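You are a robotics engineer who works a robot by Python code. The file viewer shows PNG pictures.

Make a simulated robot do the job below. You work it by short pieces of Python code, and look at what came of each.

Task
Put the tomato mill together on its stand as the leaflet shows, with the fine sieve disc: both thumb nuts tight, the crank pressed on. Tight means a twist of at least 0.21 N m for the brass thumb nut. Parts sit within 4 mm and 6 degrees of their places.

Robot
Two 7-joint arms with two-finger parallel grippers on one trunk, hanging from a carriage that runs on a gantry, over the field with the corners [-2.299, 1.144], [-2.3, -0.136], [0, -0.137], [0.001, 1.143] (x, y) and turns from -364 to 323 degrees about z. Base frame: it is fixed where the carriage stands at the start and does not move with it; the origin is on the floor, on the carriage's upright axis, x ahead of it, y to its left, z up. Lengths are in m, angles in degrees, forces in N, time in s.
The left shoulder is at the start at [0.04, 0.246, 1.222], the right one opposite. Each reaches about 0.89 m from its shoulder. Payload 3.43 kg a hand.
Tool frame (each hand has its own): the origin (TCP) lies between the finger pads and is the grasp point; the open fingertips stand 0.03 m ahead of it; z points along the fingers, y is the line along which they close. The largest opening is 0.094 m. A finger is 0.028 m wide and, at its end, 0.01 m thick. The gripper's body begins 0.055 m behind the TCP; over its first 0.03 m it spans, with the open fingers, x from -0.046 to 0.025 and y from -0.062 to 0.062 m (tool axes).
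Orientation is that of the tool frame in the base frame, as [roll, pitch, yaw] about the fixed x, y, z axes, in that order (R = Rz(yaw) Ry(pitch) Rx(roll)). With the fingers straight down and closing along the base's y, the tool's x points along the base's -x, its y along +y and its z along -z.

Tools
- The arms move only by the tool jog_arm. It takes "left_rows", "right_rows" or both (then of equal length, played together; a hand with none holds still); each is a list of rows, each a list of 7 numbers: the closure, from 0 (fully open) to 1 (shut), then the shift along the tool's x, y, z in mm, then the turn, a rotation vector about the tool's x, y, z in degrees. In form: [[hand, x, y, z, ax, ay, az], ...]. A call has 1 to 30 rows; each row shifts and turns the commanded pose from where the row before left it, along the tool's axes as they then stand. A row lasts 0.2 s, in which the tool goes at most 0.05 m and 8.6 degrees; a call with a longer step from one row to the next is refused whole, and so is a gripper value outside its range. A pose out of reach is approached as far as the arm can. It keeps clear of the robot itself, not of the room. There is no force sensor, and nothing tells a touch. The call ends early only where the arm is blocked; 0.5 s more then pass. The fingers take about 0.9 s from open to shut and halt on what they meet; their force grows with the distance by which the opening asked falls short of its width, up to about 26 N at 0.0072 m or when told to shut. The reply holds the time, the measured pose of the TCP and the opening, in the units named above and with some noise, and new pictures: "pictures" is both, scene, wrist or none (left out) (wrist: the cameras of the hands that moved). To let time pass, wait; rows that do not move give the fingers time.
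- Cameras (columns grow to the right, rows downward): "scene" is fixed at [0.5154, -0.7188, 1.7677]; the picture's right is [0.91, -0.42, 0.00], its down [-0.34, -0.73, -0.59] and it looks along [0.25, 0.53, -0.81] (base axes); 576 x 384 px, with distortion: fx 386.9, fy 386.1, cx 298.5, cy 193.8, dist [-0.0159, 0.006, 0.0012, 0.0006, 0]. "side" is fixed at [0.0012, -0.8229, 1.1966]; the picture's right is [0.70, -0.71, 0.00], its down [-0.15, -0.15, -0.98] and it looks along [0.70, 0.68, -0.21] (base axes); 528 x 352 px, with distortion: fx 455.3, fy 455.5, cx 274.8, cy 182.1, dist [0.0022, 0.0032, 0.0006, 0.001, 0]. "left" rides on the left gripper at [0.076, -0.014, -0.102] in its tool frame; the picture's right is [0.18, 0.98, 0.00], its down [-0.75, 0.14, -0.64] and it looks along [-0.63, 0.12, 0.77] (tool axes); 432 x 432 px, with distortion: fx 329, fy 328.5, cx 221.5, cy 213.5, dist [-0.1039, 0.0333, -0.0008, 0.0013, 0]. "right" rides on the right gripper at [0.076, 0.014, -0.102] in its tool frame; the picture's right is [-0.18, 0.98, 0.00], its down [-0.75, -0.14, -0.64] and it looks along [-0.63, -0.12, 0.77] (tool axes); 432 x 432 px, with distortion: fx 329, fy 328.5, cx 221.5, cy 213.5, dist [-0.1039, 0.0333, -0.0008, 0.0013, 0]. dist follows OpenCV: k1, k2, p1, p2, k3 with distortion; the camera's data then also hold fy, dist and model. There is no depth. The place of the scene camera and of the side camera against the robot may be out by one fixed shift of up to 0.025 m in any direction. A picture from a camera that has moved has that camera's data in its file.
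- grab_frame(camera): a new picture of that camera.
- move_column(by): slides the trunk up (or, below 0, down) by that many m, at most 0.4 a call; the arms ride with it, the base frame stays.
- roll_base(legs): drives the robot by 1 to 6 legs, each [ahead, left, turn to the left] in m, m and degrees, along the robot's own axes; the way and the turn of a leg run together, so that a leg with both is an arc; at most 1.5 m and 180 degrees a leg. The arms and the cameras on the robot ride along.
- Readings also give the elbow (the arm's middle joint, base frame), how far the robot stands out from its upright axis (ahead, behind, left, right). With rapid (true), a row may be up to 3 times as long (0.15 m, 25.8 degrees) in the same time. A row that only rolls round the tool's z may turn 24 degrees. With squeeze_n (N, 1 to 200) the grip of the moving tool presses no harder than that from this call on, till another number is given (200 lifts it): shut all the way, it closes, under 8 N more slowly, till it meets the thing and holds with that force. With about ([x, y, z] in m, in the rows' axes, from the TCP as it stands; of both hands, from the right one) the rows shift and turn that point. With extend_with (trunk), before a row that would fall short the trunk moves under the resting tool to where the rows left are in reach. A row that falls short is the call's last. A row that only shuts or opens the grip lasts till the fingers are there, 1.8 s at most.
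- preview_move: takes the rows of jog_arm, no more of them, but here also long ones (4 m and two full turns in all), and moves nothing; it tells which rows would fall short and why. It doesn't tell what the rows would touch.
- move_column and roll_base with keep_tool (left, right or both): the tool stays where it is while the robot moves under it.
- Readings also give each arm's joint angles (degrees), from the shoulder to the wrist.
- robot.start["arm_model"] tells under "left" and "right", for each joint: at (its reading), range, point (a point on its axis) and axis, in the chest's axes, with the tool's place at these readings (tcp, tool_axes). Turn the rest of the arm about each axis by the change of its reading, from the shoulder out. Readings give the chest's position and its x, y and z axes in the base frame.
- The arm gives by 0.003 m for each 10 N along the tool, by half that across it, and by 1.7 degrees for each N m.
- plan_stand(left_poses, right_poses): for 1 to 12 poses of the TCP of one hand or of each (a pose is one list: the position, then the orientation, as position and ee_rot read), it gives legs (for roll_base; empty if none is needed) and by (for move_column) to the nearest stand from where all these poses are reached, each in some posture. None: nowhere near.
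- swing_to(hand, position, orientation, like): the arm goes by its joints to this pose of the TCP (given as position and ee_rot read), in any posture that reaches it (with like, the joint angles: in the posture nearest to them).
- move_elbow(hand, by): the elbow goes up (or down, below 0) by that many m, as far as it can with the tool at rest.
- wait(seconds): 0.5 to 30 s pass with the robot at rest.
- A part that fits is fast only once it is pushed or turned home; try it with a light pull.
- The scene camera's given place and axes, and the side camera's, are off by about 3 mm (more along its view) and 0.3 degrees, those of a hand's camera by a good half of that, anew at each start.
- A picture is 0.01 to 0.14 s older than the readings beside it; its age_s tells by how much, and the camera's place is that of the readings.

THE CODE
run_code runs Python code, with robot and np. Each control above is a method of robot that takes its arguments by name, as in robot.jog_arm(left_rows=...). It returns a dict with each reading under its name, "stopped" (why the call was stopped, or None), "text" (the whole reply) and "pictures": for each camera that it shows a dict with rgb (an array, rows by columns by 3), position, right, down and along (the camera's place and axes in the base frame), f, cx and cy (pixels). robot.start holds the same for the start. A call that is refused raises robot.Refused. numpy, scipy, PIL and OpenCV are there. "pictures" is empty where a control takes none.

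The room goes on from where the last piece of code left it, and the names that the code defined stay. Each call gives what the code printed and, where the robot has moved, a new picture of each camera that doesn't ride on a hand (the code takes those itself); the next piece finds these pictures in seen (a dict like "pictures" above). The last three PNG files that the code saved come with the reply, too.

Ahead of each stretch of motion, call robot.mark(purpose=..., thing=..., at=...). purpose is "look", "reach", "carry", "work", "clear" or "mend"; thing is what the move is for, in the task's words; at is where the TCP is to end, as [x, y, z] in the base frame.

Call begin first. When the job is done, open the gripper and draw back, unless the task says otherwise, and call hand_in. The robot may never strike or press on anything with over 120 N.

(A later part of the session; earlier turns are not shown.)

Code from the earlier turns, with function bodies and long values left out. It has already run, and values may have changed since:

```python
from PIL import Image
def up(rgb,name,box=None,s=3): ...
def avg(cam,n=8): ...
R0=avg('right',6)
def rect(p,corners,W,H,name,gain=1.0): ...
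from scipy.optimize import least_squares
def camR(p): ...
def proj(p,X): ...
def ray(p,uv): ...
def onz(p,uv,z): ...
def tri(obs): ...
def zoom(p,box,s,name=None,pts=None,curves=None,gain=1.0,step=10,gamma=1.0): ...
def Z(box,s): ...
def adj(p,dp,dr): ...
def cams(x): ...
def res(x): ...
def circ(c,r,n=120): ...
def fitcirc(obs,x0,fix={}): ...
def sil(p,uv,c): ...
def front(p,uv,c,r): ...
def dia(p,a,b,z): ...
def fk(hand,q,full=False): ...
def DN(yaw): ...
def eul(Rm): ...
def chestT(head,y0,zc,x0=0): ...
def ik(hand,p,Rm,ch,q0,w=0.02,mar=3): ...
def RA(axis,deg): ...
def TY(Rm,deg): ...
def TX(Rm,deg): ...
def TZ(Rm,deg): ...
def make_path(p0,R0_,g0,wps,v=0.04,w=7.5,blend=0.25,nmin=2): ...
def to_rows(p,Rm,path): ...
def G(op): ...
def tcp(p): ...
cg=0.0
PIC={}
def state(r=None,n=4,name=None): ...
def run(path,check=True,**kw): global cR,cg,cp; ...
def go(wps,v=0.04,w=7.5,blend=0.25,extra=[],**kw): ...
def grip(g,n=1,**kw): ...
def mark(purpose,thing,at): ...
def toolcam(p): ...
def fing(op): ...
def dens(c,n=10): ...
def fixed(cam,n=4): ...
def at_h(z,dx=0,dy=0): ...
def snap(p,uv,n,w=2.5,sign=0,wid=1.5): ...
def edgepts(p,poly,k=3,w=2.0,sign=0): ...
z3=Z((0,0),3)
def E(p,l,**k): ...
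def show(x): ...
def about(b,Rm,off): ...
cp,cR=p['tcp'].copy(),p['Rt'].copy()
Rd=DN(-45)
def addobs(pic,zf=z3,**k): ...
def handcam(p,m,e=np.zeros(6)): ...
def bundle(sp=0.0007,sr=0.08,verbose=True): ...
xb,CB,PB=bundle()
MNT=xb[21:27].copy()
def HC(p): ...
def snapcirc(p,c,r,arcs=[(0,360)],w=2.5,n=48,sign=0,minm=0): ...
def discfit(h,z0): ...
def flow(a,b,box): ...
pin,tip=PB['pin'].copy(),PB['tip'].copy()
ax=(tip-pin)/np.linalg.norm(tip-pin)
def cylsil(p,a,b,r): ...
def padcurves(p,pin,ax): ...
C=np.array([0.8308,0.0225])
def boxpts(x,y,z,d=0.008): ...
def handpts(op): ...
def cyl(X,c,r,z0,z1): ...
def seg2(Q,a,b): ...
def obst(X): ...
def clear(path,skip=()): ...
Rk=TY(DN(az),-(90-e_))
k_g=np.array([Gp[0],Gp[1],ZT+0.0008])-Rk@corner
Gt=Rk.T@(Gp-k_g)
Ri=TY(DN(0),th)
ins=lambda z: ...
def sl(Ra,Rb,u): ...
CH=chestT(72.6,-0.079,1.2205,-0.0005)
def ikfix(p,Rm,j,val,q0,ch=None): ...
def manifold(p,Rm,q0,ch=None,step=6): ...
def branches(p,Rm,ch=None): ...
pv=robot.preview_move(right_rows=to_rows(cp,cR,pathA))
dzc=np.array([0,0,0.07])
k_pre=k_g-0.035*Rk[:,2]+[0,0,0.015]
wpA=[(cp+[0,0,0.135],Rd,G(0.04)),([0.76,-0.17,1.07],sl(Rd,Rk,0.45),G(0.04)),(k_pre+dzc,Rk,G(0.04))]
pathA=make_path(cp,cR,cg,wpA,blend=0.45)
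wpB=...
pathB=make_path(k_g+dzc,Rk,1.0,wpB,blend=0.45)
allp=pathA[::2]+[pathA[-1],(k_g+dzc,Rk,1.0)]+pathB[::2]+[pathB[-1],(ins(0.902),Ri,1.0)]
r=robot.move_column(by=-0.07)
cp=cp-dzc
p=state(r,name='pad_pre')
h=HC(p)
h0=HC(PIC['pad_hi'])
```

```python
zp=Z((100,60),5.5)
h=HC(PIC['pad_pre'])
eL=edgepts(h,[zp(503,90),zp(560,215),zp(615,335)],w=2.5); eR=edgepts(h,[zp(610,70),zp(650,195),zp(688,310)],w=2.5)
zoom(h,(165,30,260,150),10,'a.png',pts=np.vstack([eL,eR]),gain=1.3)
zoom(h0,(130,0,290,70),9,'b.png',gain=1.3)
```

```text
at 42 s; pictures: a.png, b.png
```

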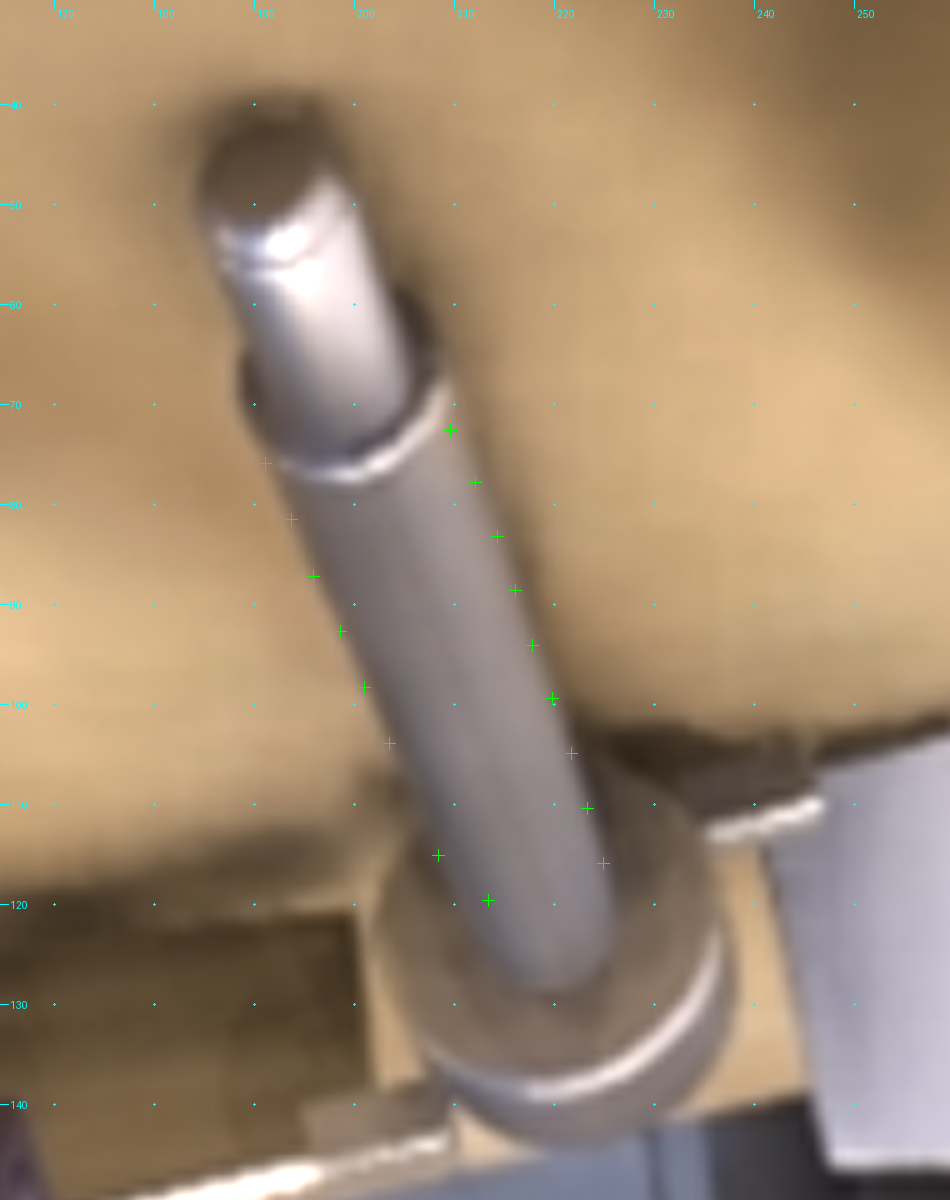

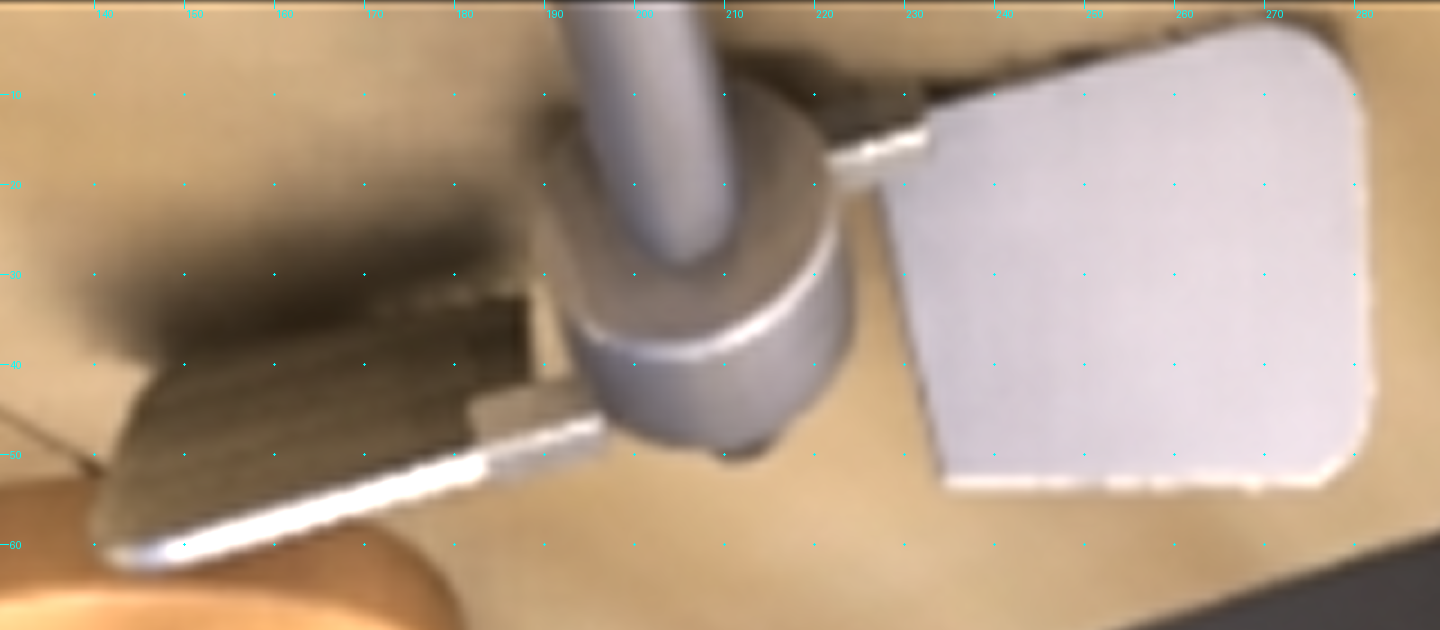

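```python
za=Z((165,30),10); zb=Z((130,0),9)
u_tip,u_sh,u_hub=za(262,172),za(342,378),za(548,925)
hubX,e=tri([(h,u_hub),(h0,zb(688,212))]); print('hub top',hubX,e,'model',pin+0.031*ax)
def onplane(p,uv,P0,n):
    d=ray(p,uv); return p['position']+d*((P0-p['position'])@n)/(d@n)
for nm,uv,sref in [('tip',u_tip,0.118),('shoulder',u_sh,0.104),('hub',u_hub,0.031)]:
    X=onplane(h,uv,pin+sref*ax,ax); print(nm,X,X-(pin+sref*ax),'tool',h['Rt'].T@(X-h['tcp']))
print('shaft dia',np.linalg.norm(onplane(h,za(238,385),pin+0.104*ax,ax)-onplane(h,za(446,372),pin+0.104*ax,ax)),
 'tip dia',np.linalg.norm(onplane(h,za(228,290),pin+0.112*ax,ax)-onplane(h,za(372,238),pin+0.112*ax,ax)),
 'hub dia',np.linalg.norm(onplane(h,za(372,935),pin+0.031*ax,ax)-onplane(h,za(723,915),pin+0.031*ax,ax)))
print('wood',proj(h0,PB['wood']),z3(432,315))
```

```text
hub top [ 0.7269 -0.4597  0.8148] [ 0.2454 -0.0346 -0.2477  0.0345] model [ 0.7277 -0.4639  0.8125]
tip [ 0.7539 -0.3814  0.8029] [-0.0022  0.001   0.0014] tool [ 0.0452 -0.004   0.0483]
shoulder [ 0.7498 -0.3945  0.8063] [-0.0018  0.001   0.003 ] tool [ 0.0339 -0.0036  0.0567]
hub [ 0.7253 -0.4629  0.8138] [-0.0024  0.001   0.0013] tool [-0.0178 -0.004   0.1083]
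shaft dia 0.009787943208335684 tip dia 0.006704210875812346 hub dia 0.02400344502839221
wood [[146.1401 105.7292]] [143.6667 104.6667]
at 42 s; pictures: none, as the robot has not moved
```

```python
t=cp+cR@np.array([0.009,-0.004,0.0488])+[0,0,-0.0005]
mark('reach','paddle',t)
r=go([(t,Rk,G(0.028))],v=0.018)
p=state(r,name='pad_at')
h=HC(p); zoom(h,(100,60,330,280),5.5,'a.png',step=10,gain=1.3)
d=fixed('side'); zoom(d,(330,220,450,325),10,'b.png',gain=1.8)
```

```text
tcp [ 0.7465 -0.4043  0.8288] err mm [3.5 3.5 0.7] rot err [ 0.1  -0.08  0.26] | t 44.2 read [0.7454, -0.4049, 0.8295] open 0.0276 q [-53.9, 109.0, -48.3, 66.2, -47.7, 37.8, -106.6] stopped None chest [-0.0009, -0.0787, 1.1486]
at 44 s; pictures: scene, side, a.png, b.png
```

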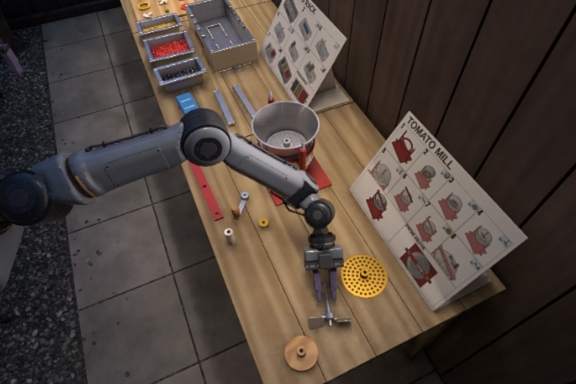

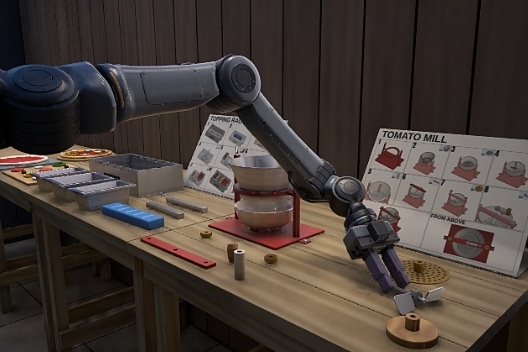

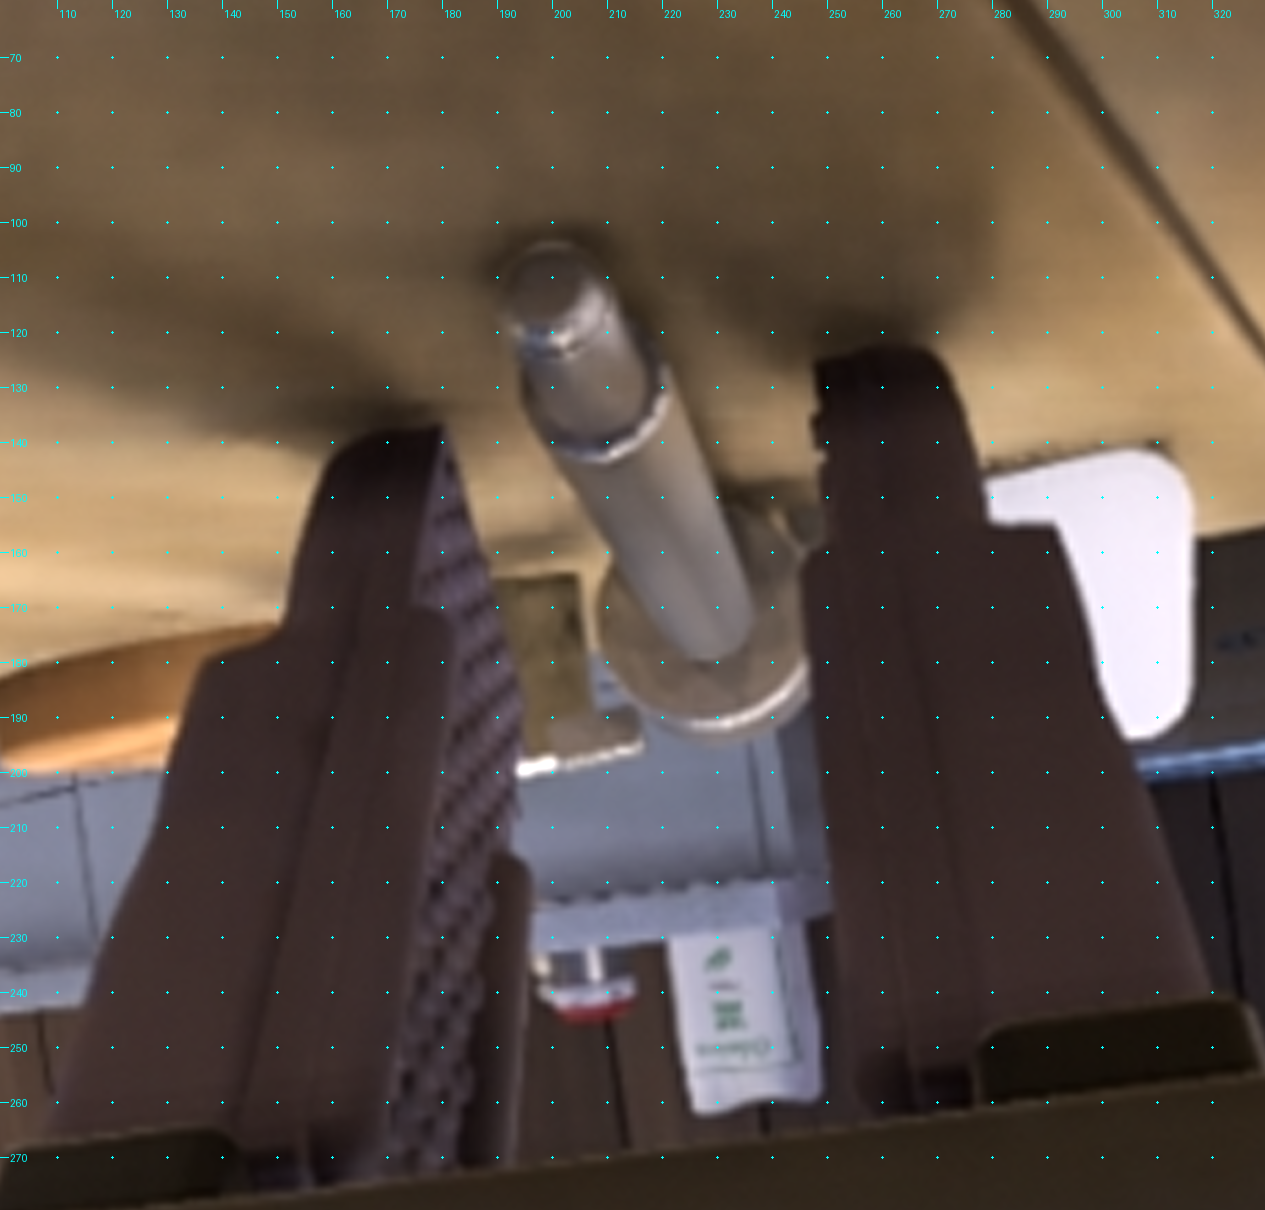

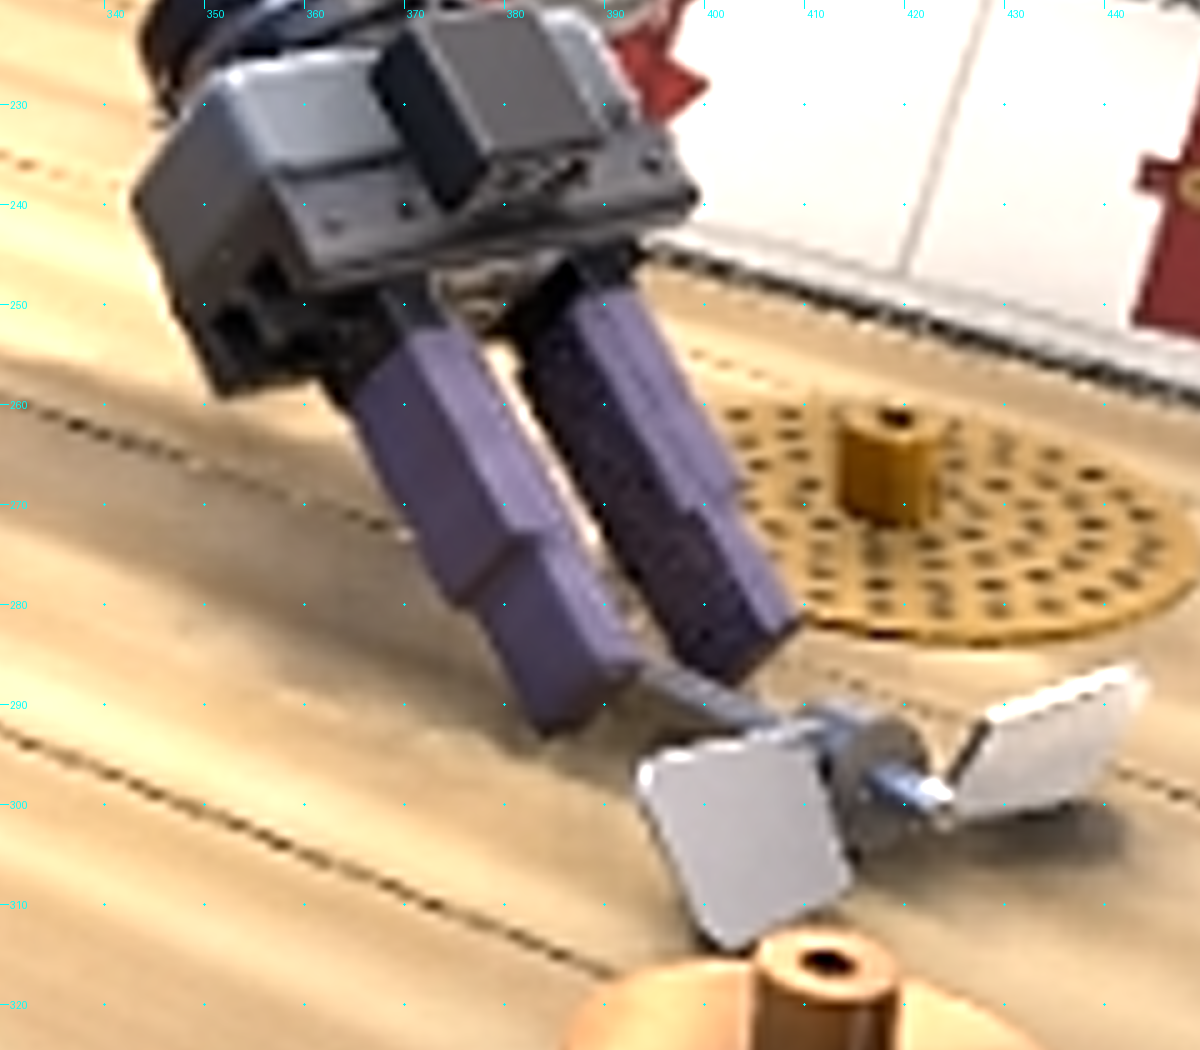

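```python
TC=handcam(dict(R0,tcp=np.zeros(3),Rt=np.eye(3)),MNT)
axk=np.array([0.724,0,-0.690]); tipk=Gt+0.038*axk
for nm,uv,s_ in [('tip',zp(548,285),0),('sh',zp(592,385),0.016),('hub',zp(712,615),0.085)]:
    X=onplane(TC,uv,tipk-s_*axk,axk); print(nm,X,X-(tipk-s_*axk))
r=grip(1.0)
p=state(r,name='pad_grip')
a=zoom(HC(p),(130,70,330,250),5,None,step=10,gain=1.3)
mark('carry','paddle',ins(0.902))
r=robot.move_column(by=0.07); cp=cp+dzc
p=state(r,name='pad_lift')
b=zoom(HC(p),(130,70,330,250),5,None,step=10,gain=1.3)
def side_by_side(ims,name):
    W=sum(i.width for i in ims); H=max(i.height for i in ims); o=Image.new('RGB',(W,H)); x=0
    for i in ims: o.paste(i,(x,0)); x+=i.width
    o.save(name)
side_by_side([a,b],'a.png')
```

```text
tip [ 0.0359  0.0004 -0.0009] [-0.0003  0.0004 -0.0003]
sh [0.0242 0.0001 0.0101] [-0.0005  0.0001 -0.0005]
hub [-0.0257  0.0005  0.0578] [-0.0004  0.0005 -0.0004]
tcp [ 0.7471 -0.4057  0.8291] err mm [4. 2. 1.] rot err [ 0.12 -0.02  0.18] | t 45.0 read [0.746, -0.406, 0.8295] open 0.0090 q [-54.2, 108.9, -48.2, 66.0, -47.7, 37.9, -106.6] stopped None chest [-0.0006, -0.0788, 1.1485]
tcp [ 0.7438 -0.4049  0.8979] err mm [ 0.8  2.8 -0.1] rot err [ 0.19 -0.05  0.19] | t 46.4 read [0.7441, -0.4056, 0.8982] open 0.0090 q [-54.1, 108.7, -48.0, 66.1, -47.6, 37.6, -106.5] stopped None chest [-0.0005, -0.0796, 1.2208]
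at 46 s; pictures: scene, side, a.png
```

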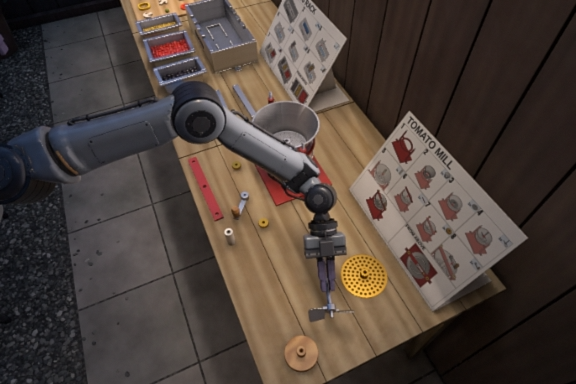

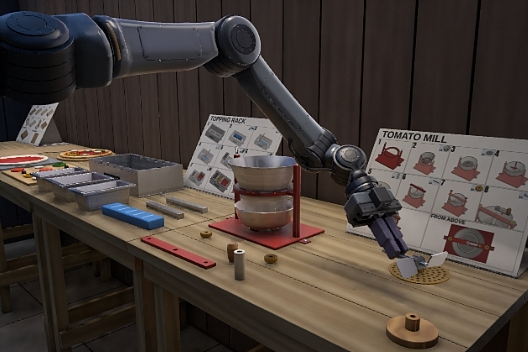

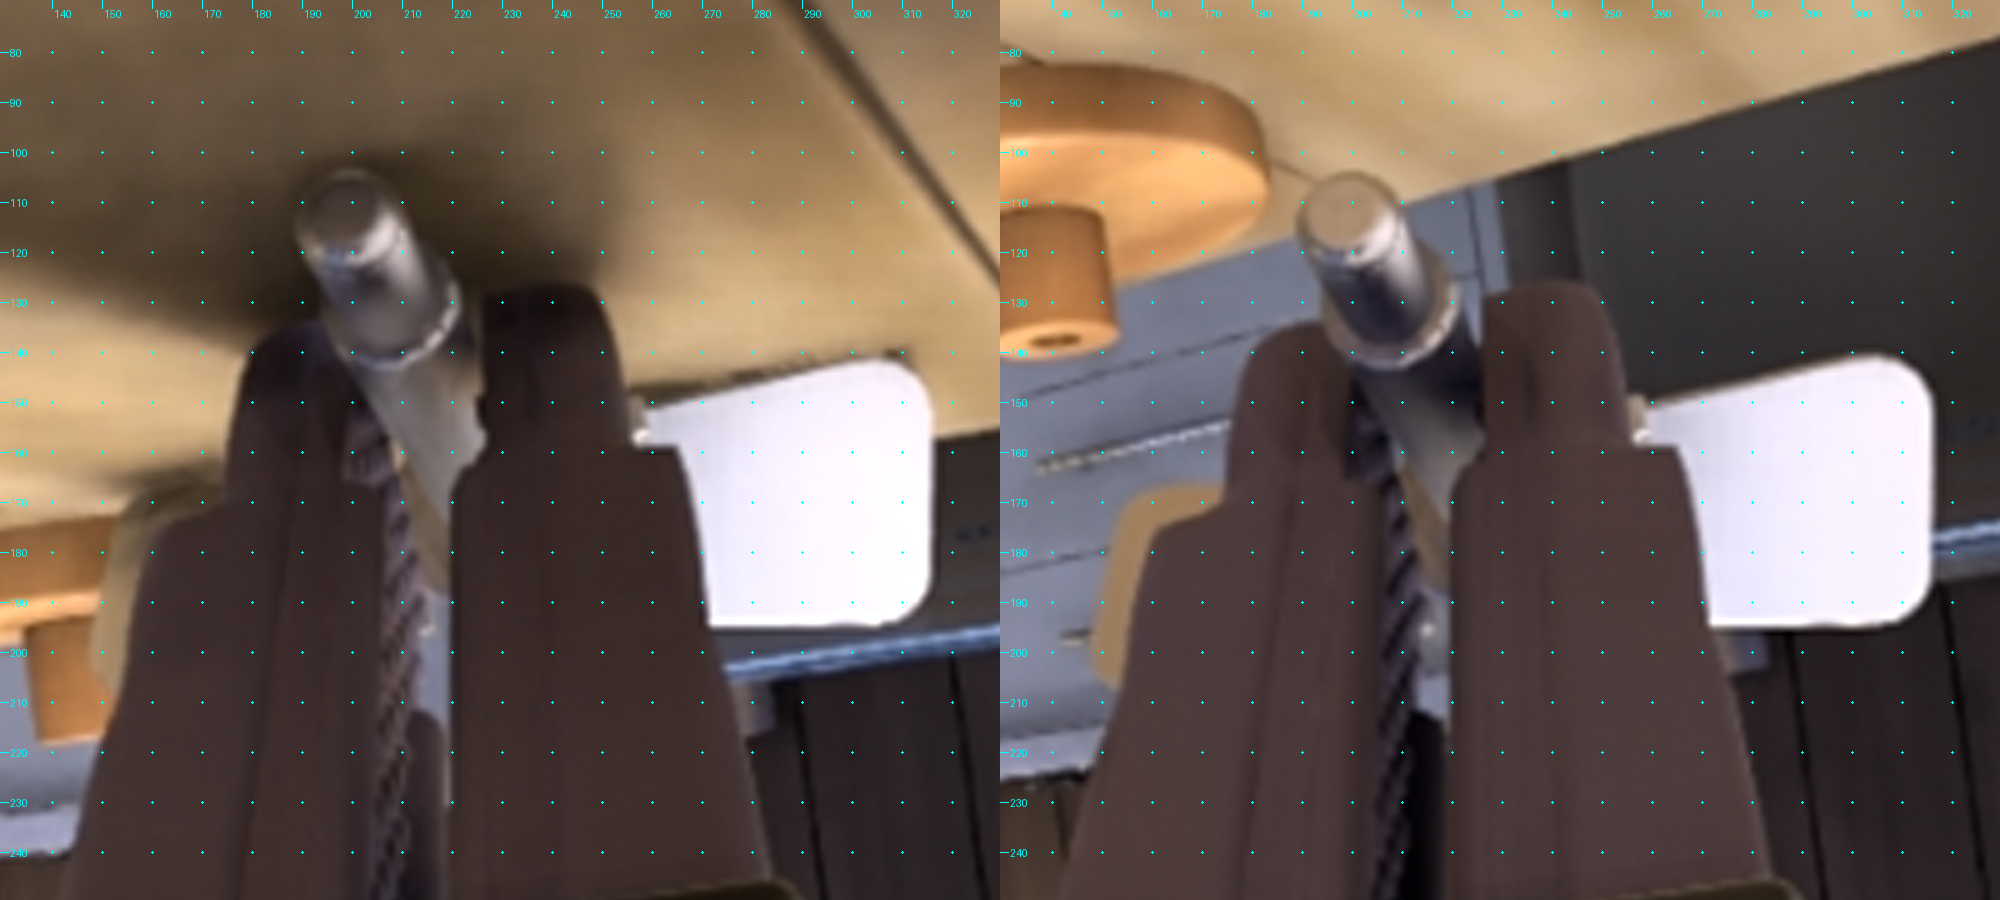

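```python
tip_t=np.array([0.0359,0.0001,-0.0008]); hub_t=np.array([-0.0259,0.0002,0.0575]); ax_t=(tip_t-hub_t)/np.linalg.norm(tip_t-hub_t); pin_t=tip_t-0.118*ax_t
th=np.degrees(np.arccos(-ax_t[2])); Ri=TY(DN(0),th); print(pin_t,th,Ri@ax_t)
off=np.array([0.0012,0.0018,0.0])   # measured minus commanded
wpB=[([0.735,-0.28,1.03],sl(Rk,Ri,0.45),1.0),(ins(1.025)+[-0.07,-0.04,0],sl(Rk,Ri,0.95),1.0),(ins(1.015)-off,Ri,1.0),(ins(0.936)-off,Ri,1.0)]
pathB=make_path(cp,cR,1.0,wpB,v=0.035,w=7,blend=0.45); clear(pathB)
padpts=np.vstack([pin_t+s_*ax_t+np.array([0,y_,0])+x_*np.cross([0,1,0],ax_t) for s_ in (0,0.03) for y_ in np.linspace(-0.055,0.055,12) for x_ in (-0.016,0,0.016)])
print({k:round(min(obst(p_+padpts@R_.T)[k].min() for p_,R_,_ in pathB),3) for k in ['table','hopper','postN','postF','coarse','leaf']}, len(pathB))
mark('carry','paddle',ins(0.902))
r=run(pathB)
p=state(r,name='pad_hover')
h=HC(p); zoom(h,(60,30,400,300),4,'a.png',step=20,pts=proj(h,circ([*C,0.898],0.0623,24)))
```

```text
[-0.0499  0.0002  0.0802] 46.66930044789155 [-0.      0.0012  1.    ]
{}
{'table': np.float64(0.07), 'hopper': np.float64(0.009), 'postN': np.float64(0.037), 'postF': np.float64(0.05), 'coarse': np.float64(0.086), 'leaf': np.float64(0.17)} 23
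tcp [0.8092 0.0219 1.0305] err mm [3.7 0.9 3.2] rot err [0.19 0.17 0.08] | t 51.5 read [0.8082, 0.023, 1.0296] open 0.0090 q [17.7, 115.2, -40.5, 107.1, -55.5, -29.0, -9.7] stopped None chest [-0.0003, -0.0794, 1.2206]
at 51 s; pictures: scene, side, a.png
```

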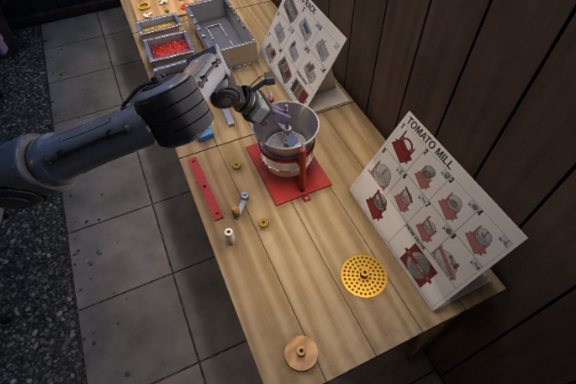

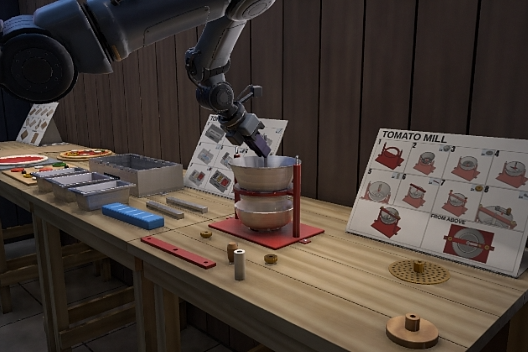

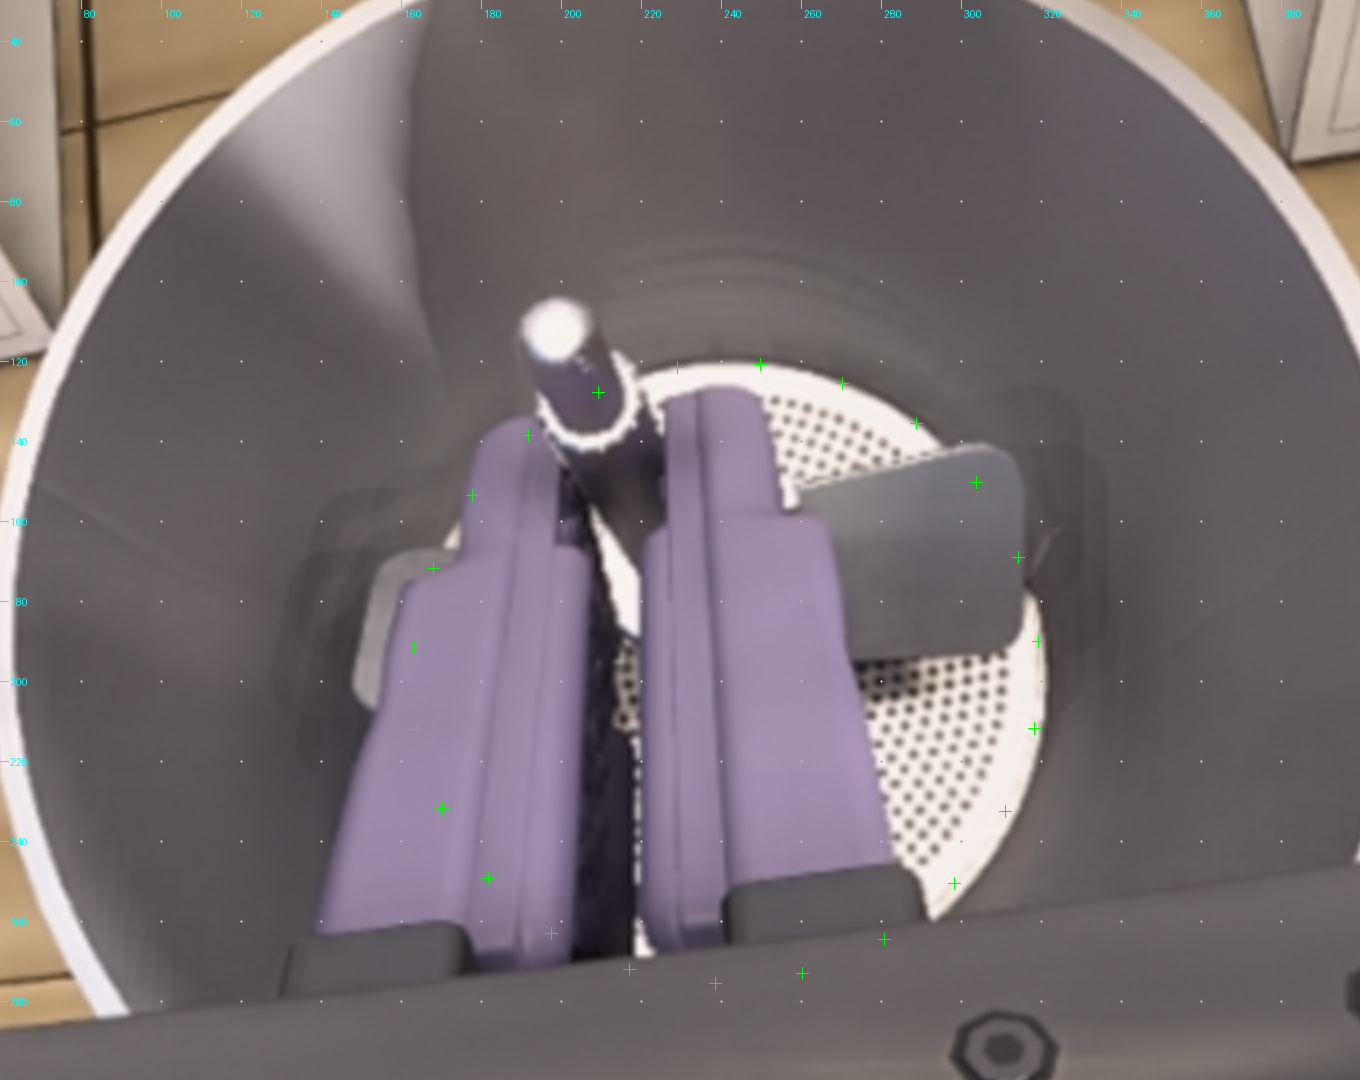

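```python
from scipy.ndimage import gaussian_filter, maximum_filter
def dots(p,sig,thr):
    g=p['f32'].mean(2); Lg=gaussian_filter(g,sig*1.8)-gaussian_filter(g,sig*0.8); Lg=Lg/(gaussian_filter(g,4)+20)
    m=(Lg==maximum_filter(Lg,3))&(Lg>thr); out=[]
    for v,u in zip(*np.nonzero(m)):
        if not(2<u<429 and 2<v<429): continue
        dx=(Lg[v,u+1]-Lg[v,u-1])/2; dy=(Lg[v+1,u]-Lg[v-1,u])/2
        H=np.array([[Lg[v,u+1]+Lg[v,u-1]-2*Lg[v,u],(Lg[v+1,u+1]+Lg[v-1,u-1]-Lg[v+1,u-1]-Lg[v-1,u+1])/4],[0,Lg[v+1,u]+Lg[v-1,u]-2*Lg[v,u]]]); H[1,0]=H[0,1]
        ev=np.linalg.eigvalsh(H)
        if ev[1]<0 and ev[0]/ev[1]<2.6: out.append(np.array([u,v])-np.linalg.solve(H,[dx,dy]))
    return np.array(out)
hf=HC(PIC['disc_free']); dd=dots(hf,1.4,0.06); X=np.array([onz(hf,q,0.898) for q in dd])
c0=np.array([0.8316,0.0224]); rr=np.linalg.norm(X[:,:2]-c0,axis=1); keep=(rr>0.016)&(rr<0.058); dd=dd[keep]; X=X[keep]
def ringres(x,dd=dd):
    n=np.array([x[4],x[5],1]); Y=np.array([onplane(hf,q,np.array([*c0,0.898]),n) for q in dd])
    rr=np.linalg.norm(Y-np.array([x[0],x[1],0.898-x[4]*(x[0]-c0[0])-x[5]*(x[1]-c0[1])]),axis=1); k=np.round((rr-x[2])/x[3]); return (rr-x[2]-k*x[3])*1000
print(np.sort(np.round(np.linalg.norm(X[:,:2]-c0,axis=1)*1000,1))[::12])
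best=None
for r0 in (0.018,0.019,0.02):
  for dr in (0.0035,0.0036,0.0037):
    s=least_squares(ringres,[*c0,r0,dr,0,0],loss='cauchy',f_scale=0.2,x_scale=[1e-3,1e-3,1e-3,1e-4,1e-2,1e-2])
    if best is None or s.cost<best.cost: best=s
print(best.x,np.median(np.abs(best.fun)),len(dd))
good=np.abs(best.fun)<0.25; TPL=X[good]-np.array([best.x[0],best.x[1],0.898]); print(len(TPL))
print('hole centre in that picture',onz(hf,z3(658,541),0.918))
h=HC(PIC['pad_hover']); d2_=dots(h,1.0,0.03)
s=fixed('scene'); zoom(s,(250,95,325,165),14,'b.png',gain=1.3,pts=proj(s,[[*C,0.918],h['tcp']+h['Rt']@pin_t,h['tcp']+h['Rt']@tip_t]))
zoom(h,(200,110,335,275),7,'a.png',pts=d2_)
```

```text
[17.9 18.2 18.7 21.4 22.1 24.8 25.4 28.1 28.3 28.9 31.4 31.7 32.2 34.8 34.9 35.2 35.6 38.2 38.3 38.5 39.  41.5 41.6 41.8 42.1 42.4 44.9 45.  45.2 45.6 45.8
 48.2 48.4 48.5 48.7 49.  49.7 51.7 51.8 51.9 52.  52.3 52.6 55.  55.1 55.2 55.3 55.7 55.9]
[ 0.8314  0.0228  0.0217  0.0034 -0.0034 -0.0013] 0.044387712737204224 584
565
hole centre in that picture [0.8313 0.0228 0.918 ]
at 51 s; pictures: b.png, a.png
```

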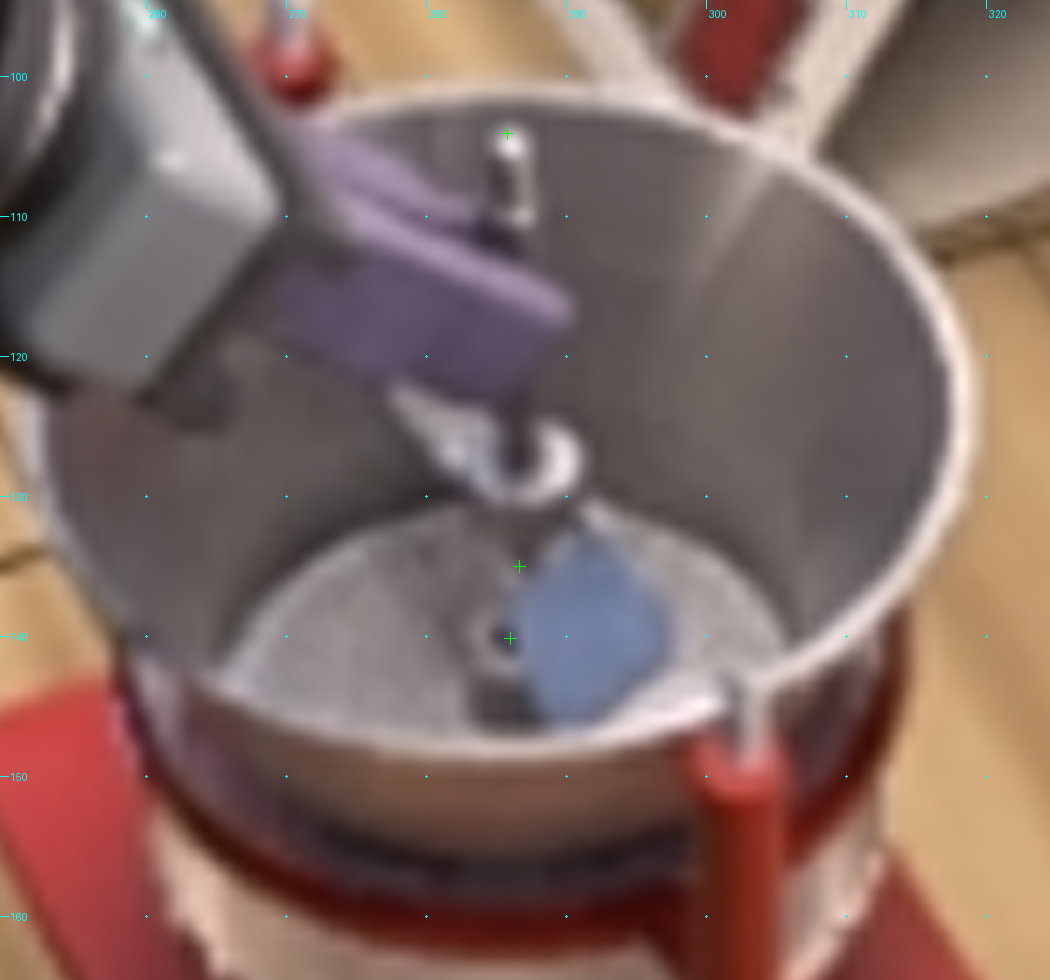

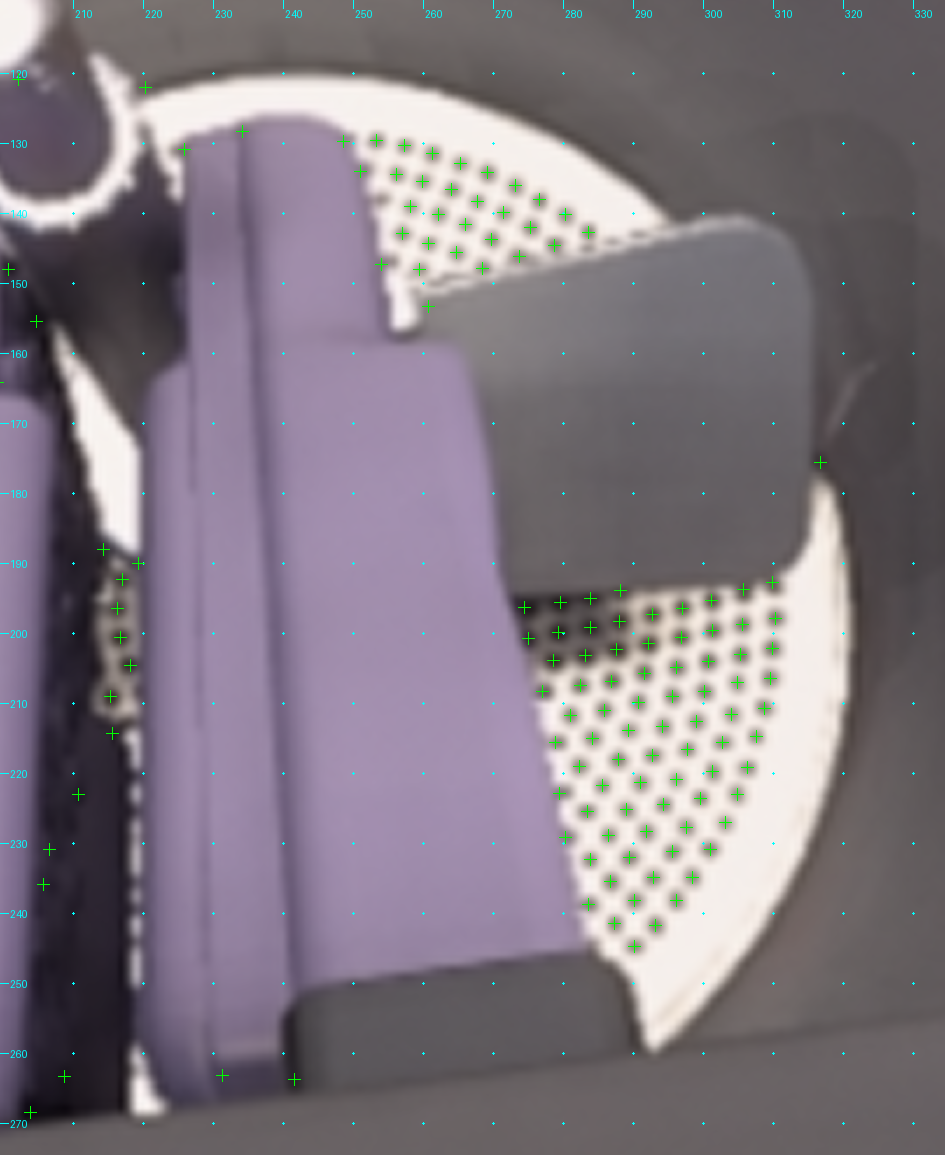

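```python
from scipy.spatial import cKDTree
RINGS=best.x[2]+best.x[3]*np.arange(-1,11); print(RINGS)
def disc_locate(h,dts,c0=(0.831,0.0225,0.898),verbose=True):
    X=np.array([onz(h,q,c0[2]) for q in dts]); rr=np.linalg.norm(X[:,:2]-np.array(c0[:2]),axis=1); dts=dts[(rr>0.016)&(rr<0.058)]
    def rs(x):
        X=np.array([onz(h,q,x[2]) for q in dts]); rr=np.linalg.norm(X[:,:2]-x[:2],axis=1); d=rr[:,None]-RINGS[None]; return d[np.arange(len(d)),np.abs(d).argmin(1)]*1000
    sols=[]
    for dx in (-0.002,0,0.002):
        for dy in (-0.002,0,0.002):
            s=least_squares(rs,np.array(c0)+[dx,dy,0],loss='cauchy',f_scale=0.2,x_scale=1e-3); sols.append((s.cost,s.x,np.mean(np.abs(s.fun)<0.2)))
    sols.sort(key=lambda a:a[0])
    if verbose:
        for a in sols[:9:2]: print(round(a[0],2),a[1],round(a[2],2))
    return sols[0][1],dts
cD,dts=disc_locate(h,d2_)
# check with the point template
def rs2(x):
    T_=TPL@RA([0,0,1],x[3]).T+x[:3]; q=proj(h,T_); dmin,i=cKDTree(q).query(dts); return (q[i]-dts).ravel()
s=least_squares(rs2,[*cD,0],loss='cauchy',f_scale=0.3,x_scale=[1e-3,1e-3,1e-3,1]); print('template',s.x,np.median(np.abs(s.fun)))
pinw=h['tcp']+h['Rt']@pin_t; print('pin',pinw,'axis',h['Rt']@ax_t)
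for b in [(186,100,212,125),(285,138,320,165),(146,166,160,205)]:
    try: print(flow(PIC['pad_lift'],PIC['pad_hover'],b))
    except Exception as ex: print('x')
print(proj(TC,[tip_t,hub_t,pin_t]))
side_by_side([zoom(PIC[n],(180,95,240,200),8,None,gain=1.3) for n in ['pad_at','pad_lift','pad_hover']],'a.png')
side_by_side([zoom(PIC[n],(265,130,325,205),8,None,gain=1.0) for n in ['pad_at','pad_lift','pad_hover']],'b.png')
```

```text
[0.0184 0.0217 0.0251 0.0285 0.0318 0.0352 0.0386 0.042  0.0453 0.0487 0.0521 0.0554]
1.29 [0.8313 0.0224 0.8957] 0.83
3.18 [0.8283 0.0162 0.8956] 0.52
3.53 [0.8323 0.0221 0.9035] 0.33
6.6 [0.8293 0.0061 0.9021] 0.19
7.0 [0.8342 0.0287 0.898 ] 0.34
template [0.8312 0.0225 0.8965 0.2153] 0.06781000458340714
pin [0.833  0.022  0.9391] axis [ 0.003  -0.0022  1.    ]
x
x
x
[[198.3715 111.4658]
 [228.651  172.0391]
 [234.2339 183.2494]]
at 51 s; pictures: a.png, b.png
```

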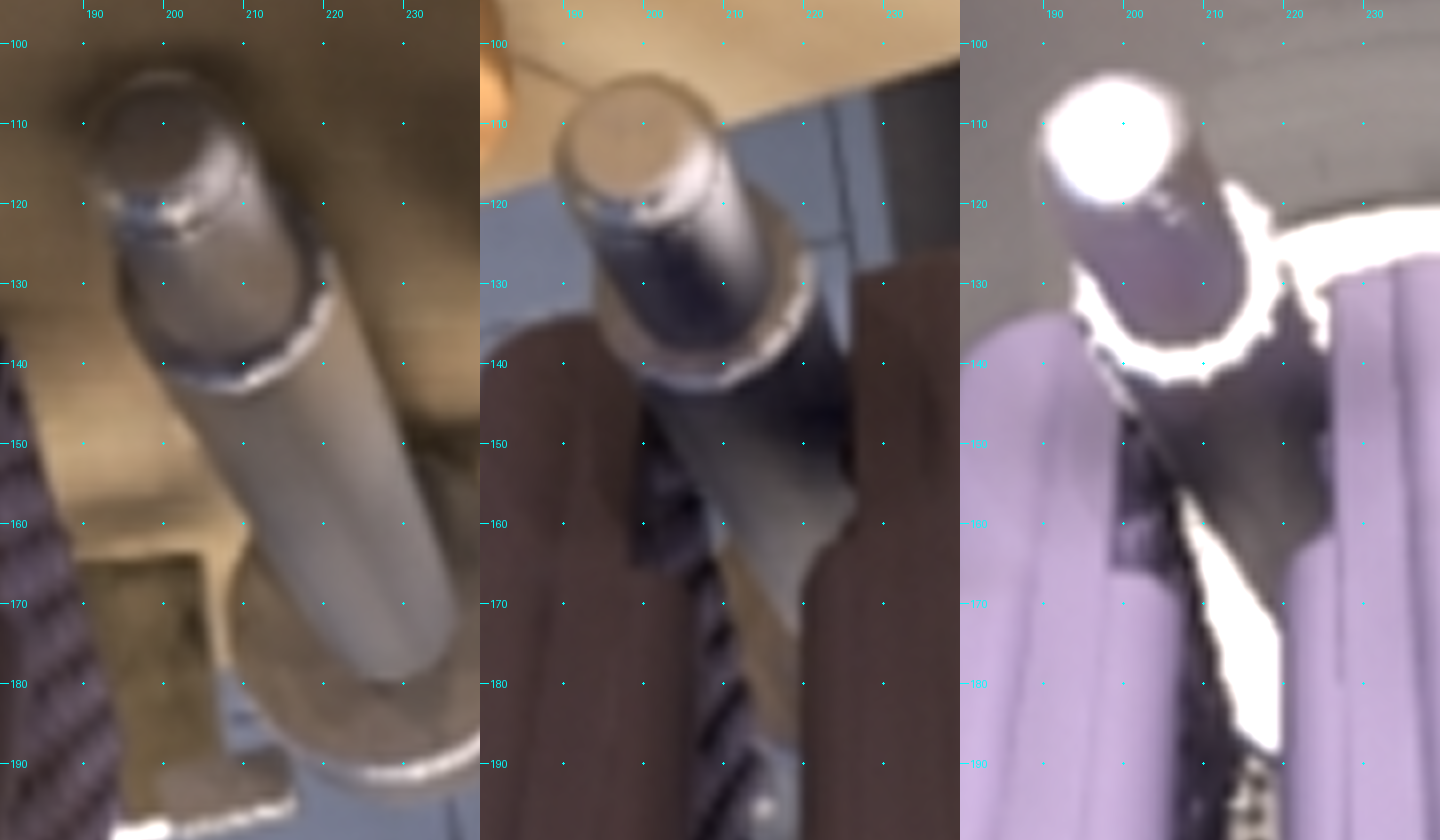

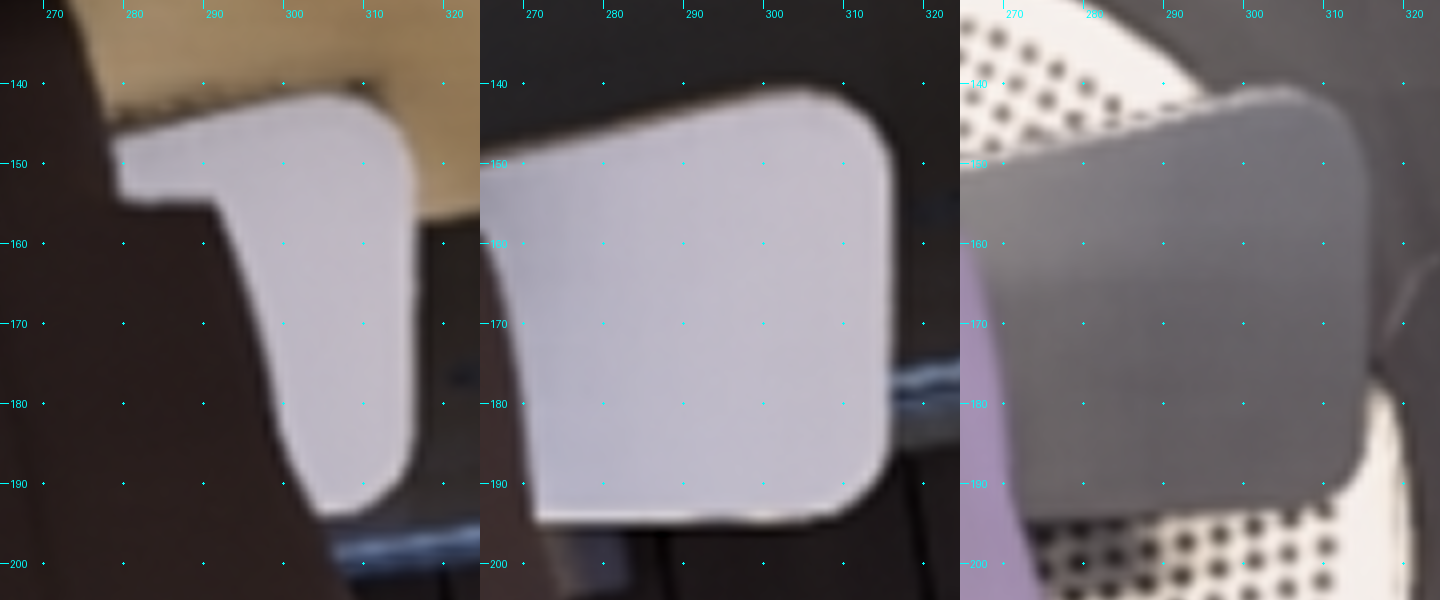

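```python
def locate2(h,x0,sig=1.1):
    dts=dots(h,sig,0.03); X=np.array([onz(h,q,x0[2]) for q in dts]); rr=np.linalg.norm(X[:,:2]-np.array(x0[:2]),axis=1); dts=dts[(rr>0.016)&(rr<0.058)]
    def rs2(x):
        T_=TPL@RA([0,0,1],x[3]).T+x[:3]; q=proj(h,T_); dmin,i=cKDTree(q).query(dts); return (q[i]-dts).ravel()
    sols=[least_squares(rs2,[x0[0]+dx,x0[1]+dy,x0[2]+dz,0.2],loss='cauchy',f_scale=0.3,x_scale=[1e-3,1e-3,1e-3,1]) for dx in (-.0015,0,.0015) for dy in (-.0015,0,.0015) for dz in (-.001,.001)]
    s=min(sols,key=lambda s:s.cost); print('disc',s.x,'med',np.median(np.abs(s.fun)).round(2),len(dts)); return s.x[:3]
t=cp+np.array([-0.0018,0.0005,-0.019])
mark('carry','paddle',t+[0,0,-0.02])
r=go([(t,Ri,1.0)],v=0.012)
p=state(r,name='pad_h2'); h=HC(p)
cD=locate2(h,[0.831,0.0225,0.897]); pinw=h['tcp']+h['Rt']@pin_t; print('pin-hole mm',(pinw-cD-[0,0,0.02])*1000)
```

```text
tcp [0.8056 0.023  1.0106] err mm [1.9 1.6 2.2] rot err [0.32 0.13 0.05] | t 52.6 read [0.8052, 0.0229, 1.0095] open 0.0090 q [16.8, 113.6, -41.7, 107.3, -54.0, -31.1, -9.3] stopped None chest [-0.0003, -0.0795, 1.2206]
disc [0.831  0.0234 0.8962 0.1385] med 0.07 174
pin-hole mm [-1.5225 -0.1144  2.9726]
at 53 s; pictures: scene, side
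```

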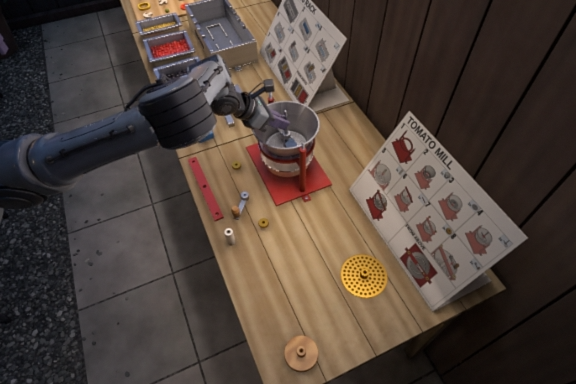

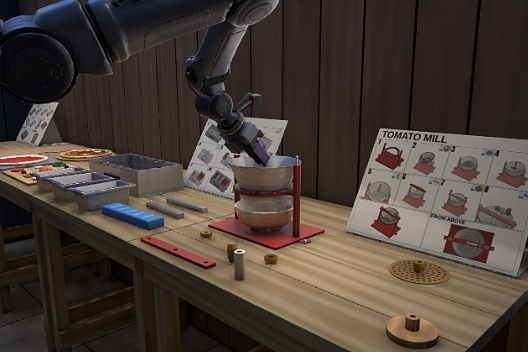

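```python
t=cp+np.array([0.0013,0.0001,-0.0015])
r=run([(t,Ri,1.0)])
p=state(r,name='pad_h3'); h=HC(p)
cD=locate2(h,[0.831,0.0228,0.8965]); pinw=h['tcp']+h['Rt']@pin_t; print('pin-hole mm',(pinw-cD-[0,0,0.02])*1000)
```

```text
tcp [0.8069 0.0227 1.0081] err mm [1.9 1.2 1.3] rot err [0.23 0.14 0.08] | t 53.1 read [0.8063, 0.0223, 1.0082] open 0.0090 q [16.8, 113.5, -41.9, 107.2, -53.8, -31.1, -9.5] stopped None chest [-0.0003, -0.0795, 1.2206]
disc [0.832  0.0232 0.8953 0.1408] med 0.07 174
pin-hole mm [-1.2016 -0.2759  1.4466]
at 53 s; pictures: scene, side
```

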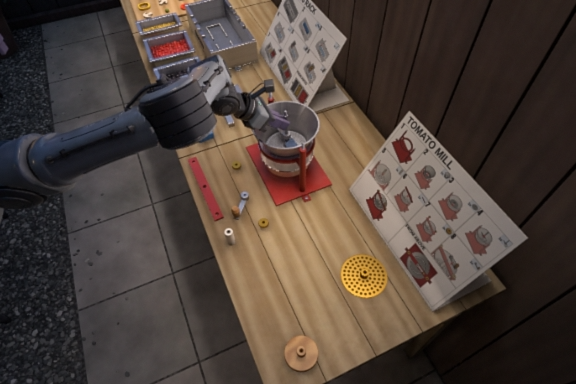

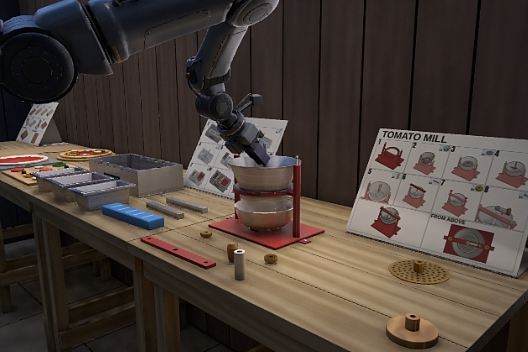

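```python
t=cp+np.array([0.0013,0.0002,-0.0015])
r=run([(t,Ri,1.0)])
p=state(r,name='pad_h4'); h=HC(p)
cD=locate2(h,[0.8315,0.0228,0.896]); pinw=h['tcp']+h['Rt']@pin_t; print('pin-hole mm',(pinw-cD-[0,0,0.02])*1000)
```

```text
tcp [0.8053 0.0219 1.0083] err mm [-1.1  0.2  2.9] rot err [0.27 0.31 0.01] | t 53.8 read [0.8059, 0.023, 1.0074] open 0.0090 q [16.6, 113.3, -41.6, 107.0, -54.0, -31.1, -9.5] stopped None chest [-0.0004, -0.0795, 1.2206]
disc [ 0.8305  0.0228  0.8963 -0.4673] med 0.07 169
pin-hole mm [-1.6183 -0.6553  0.545 ]
at 54 s; pictures: scene, side
```

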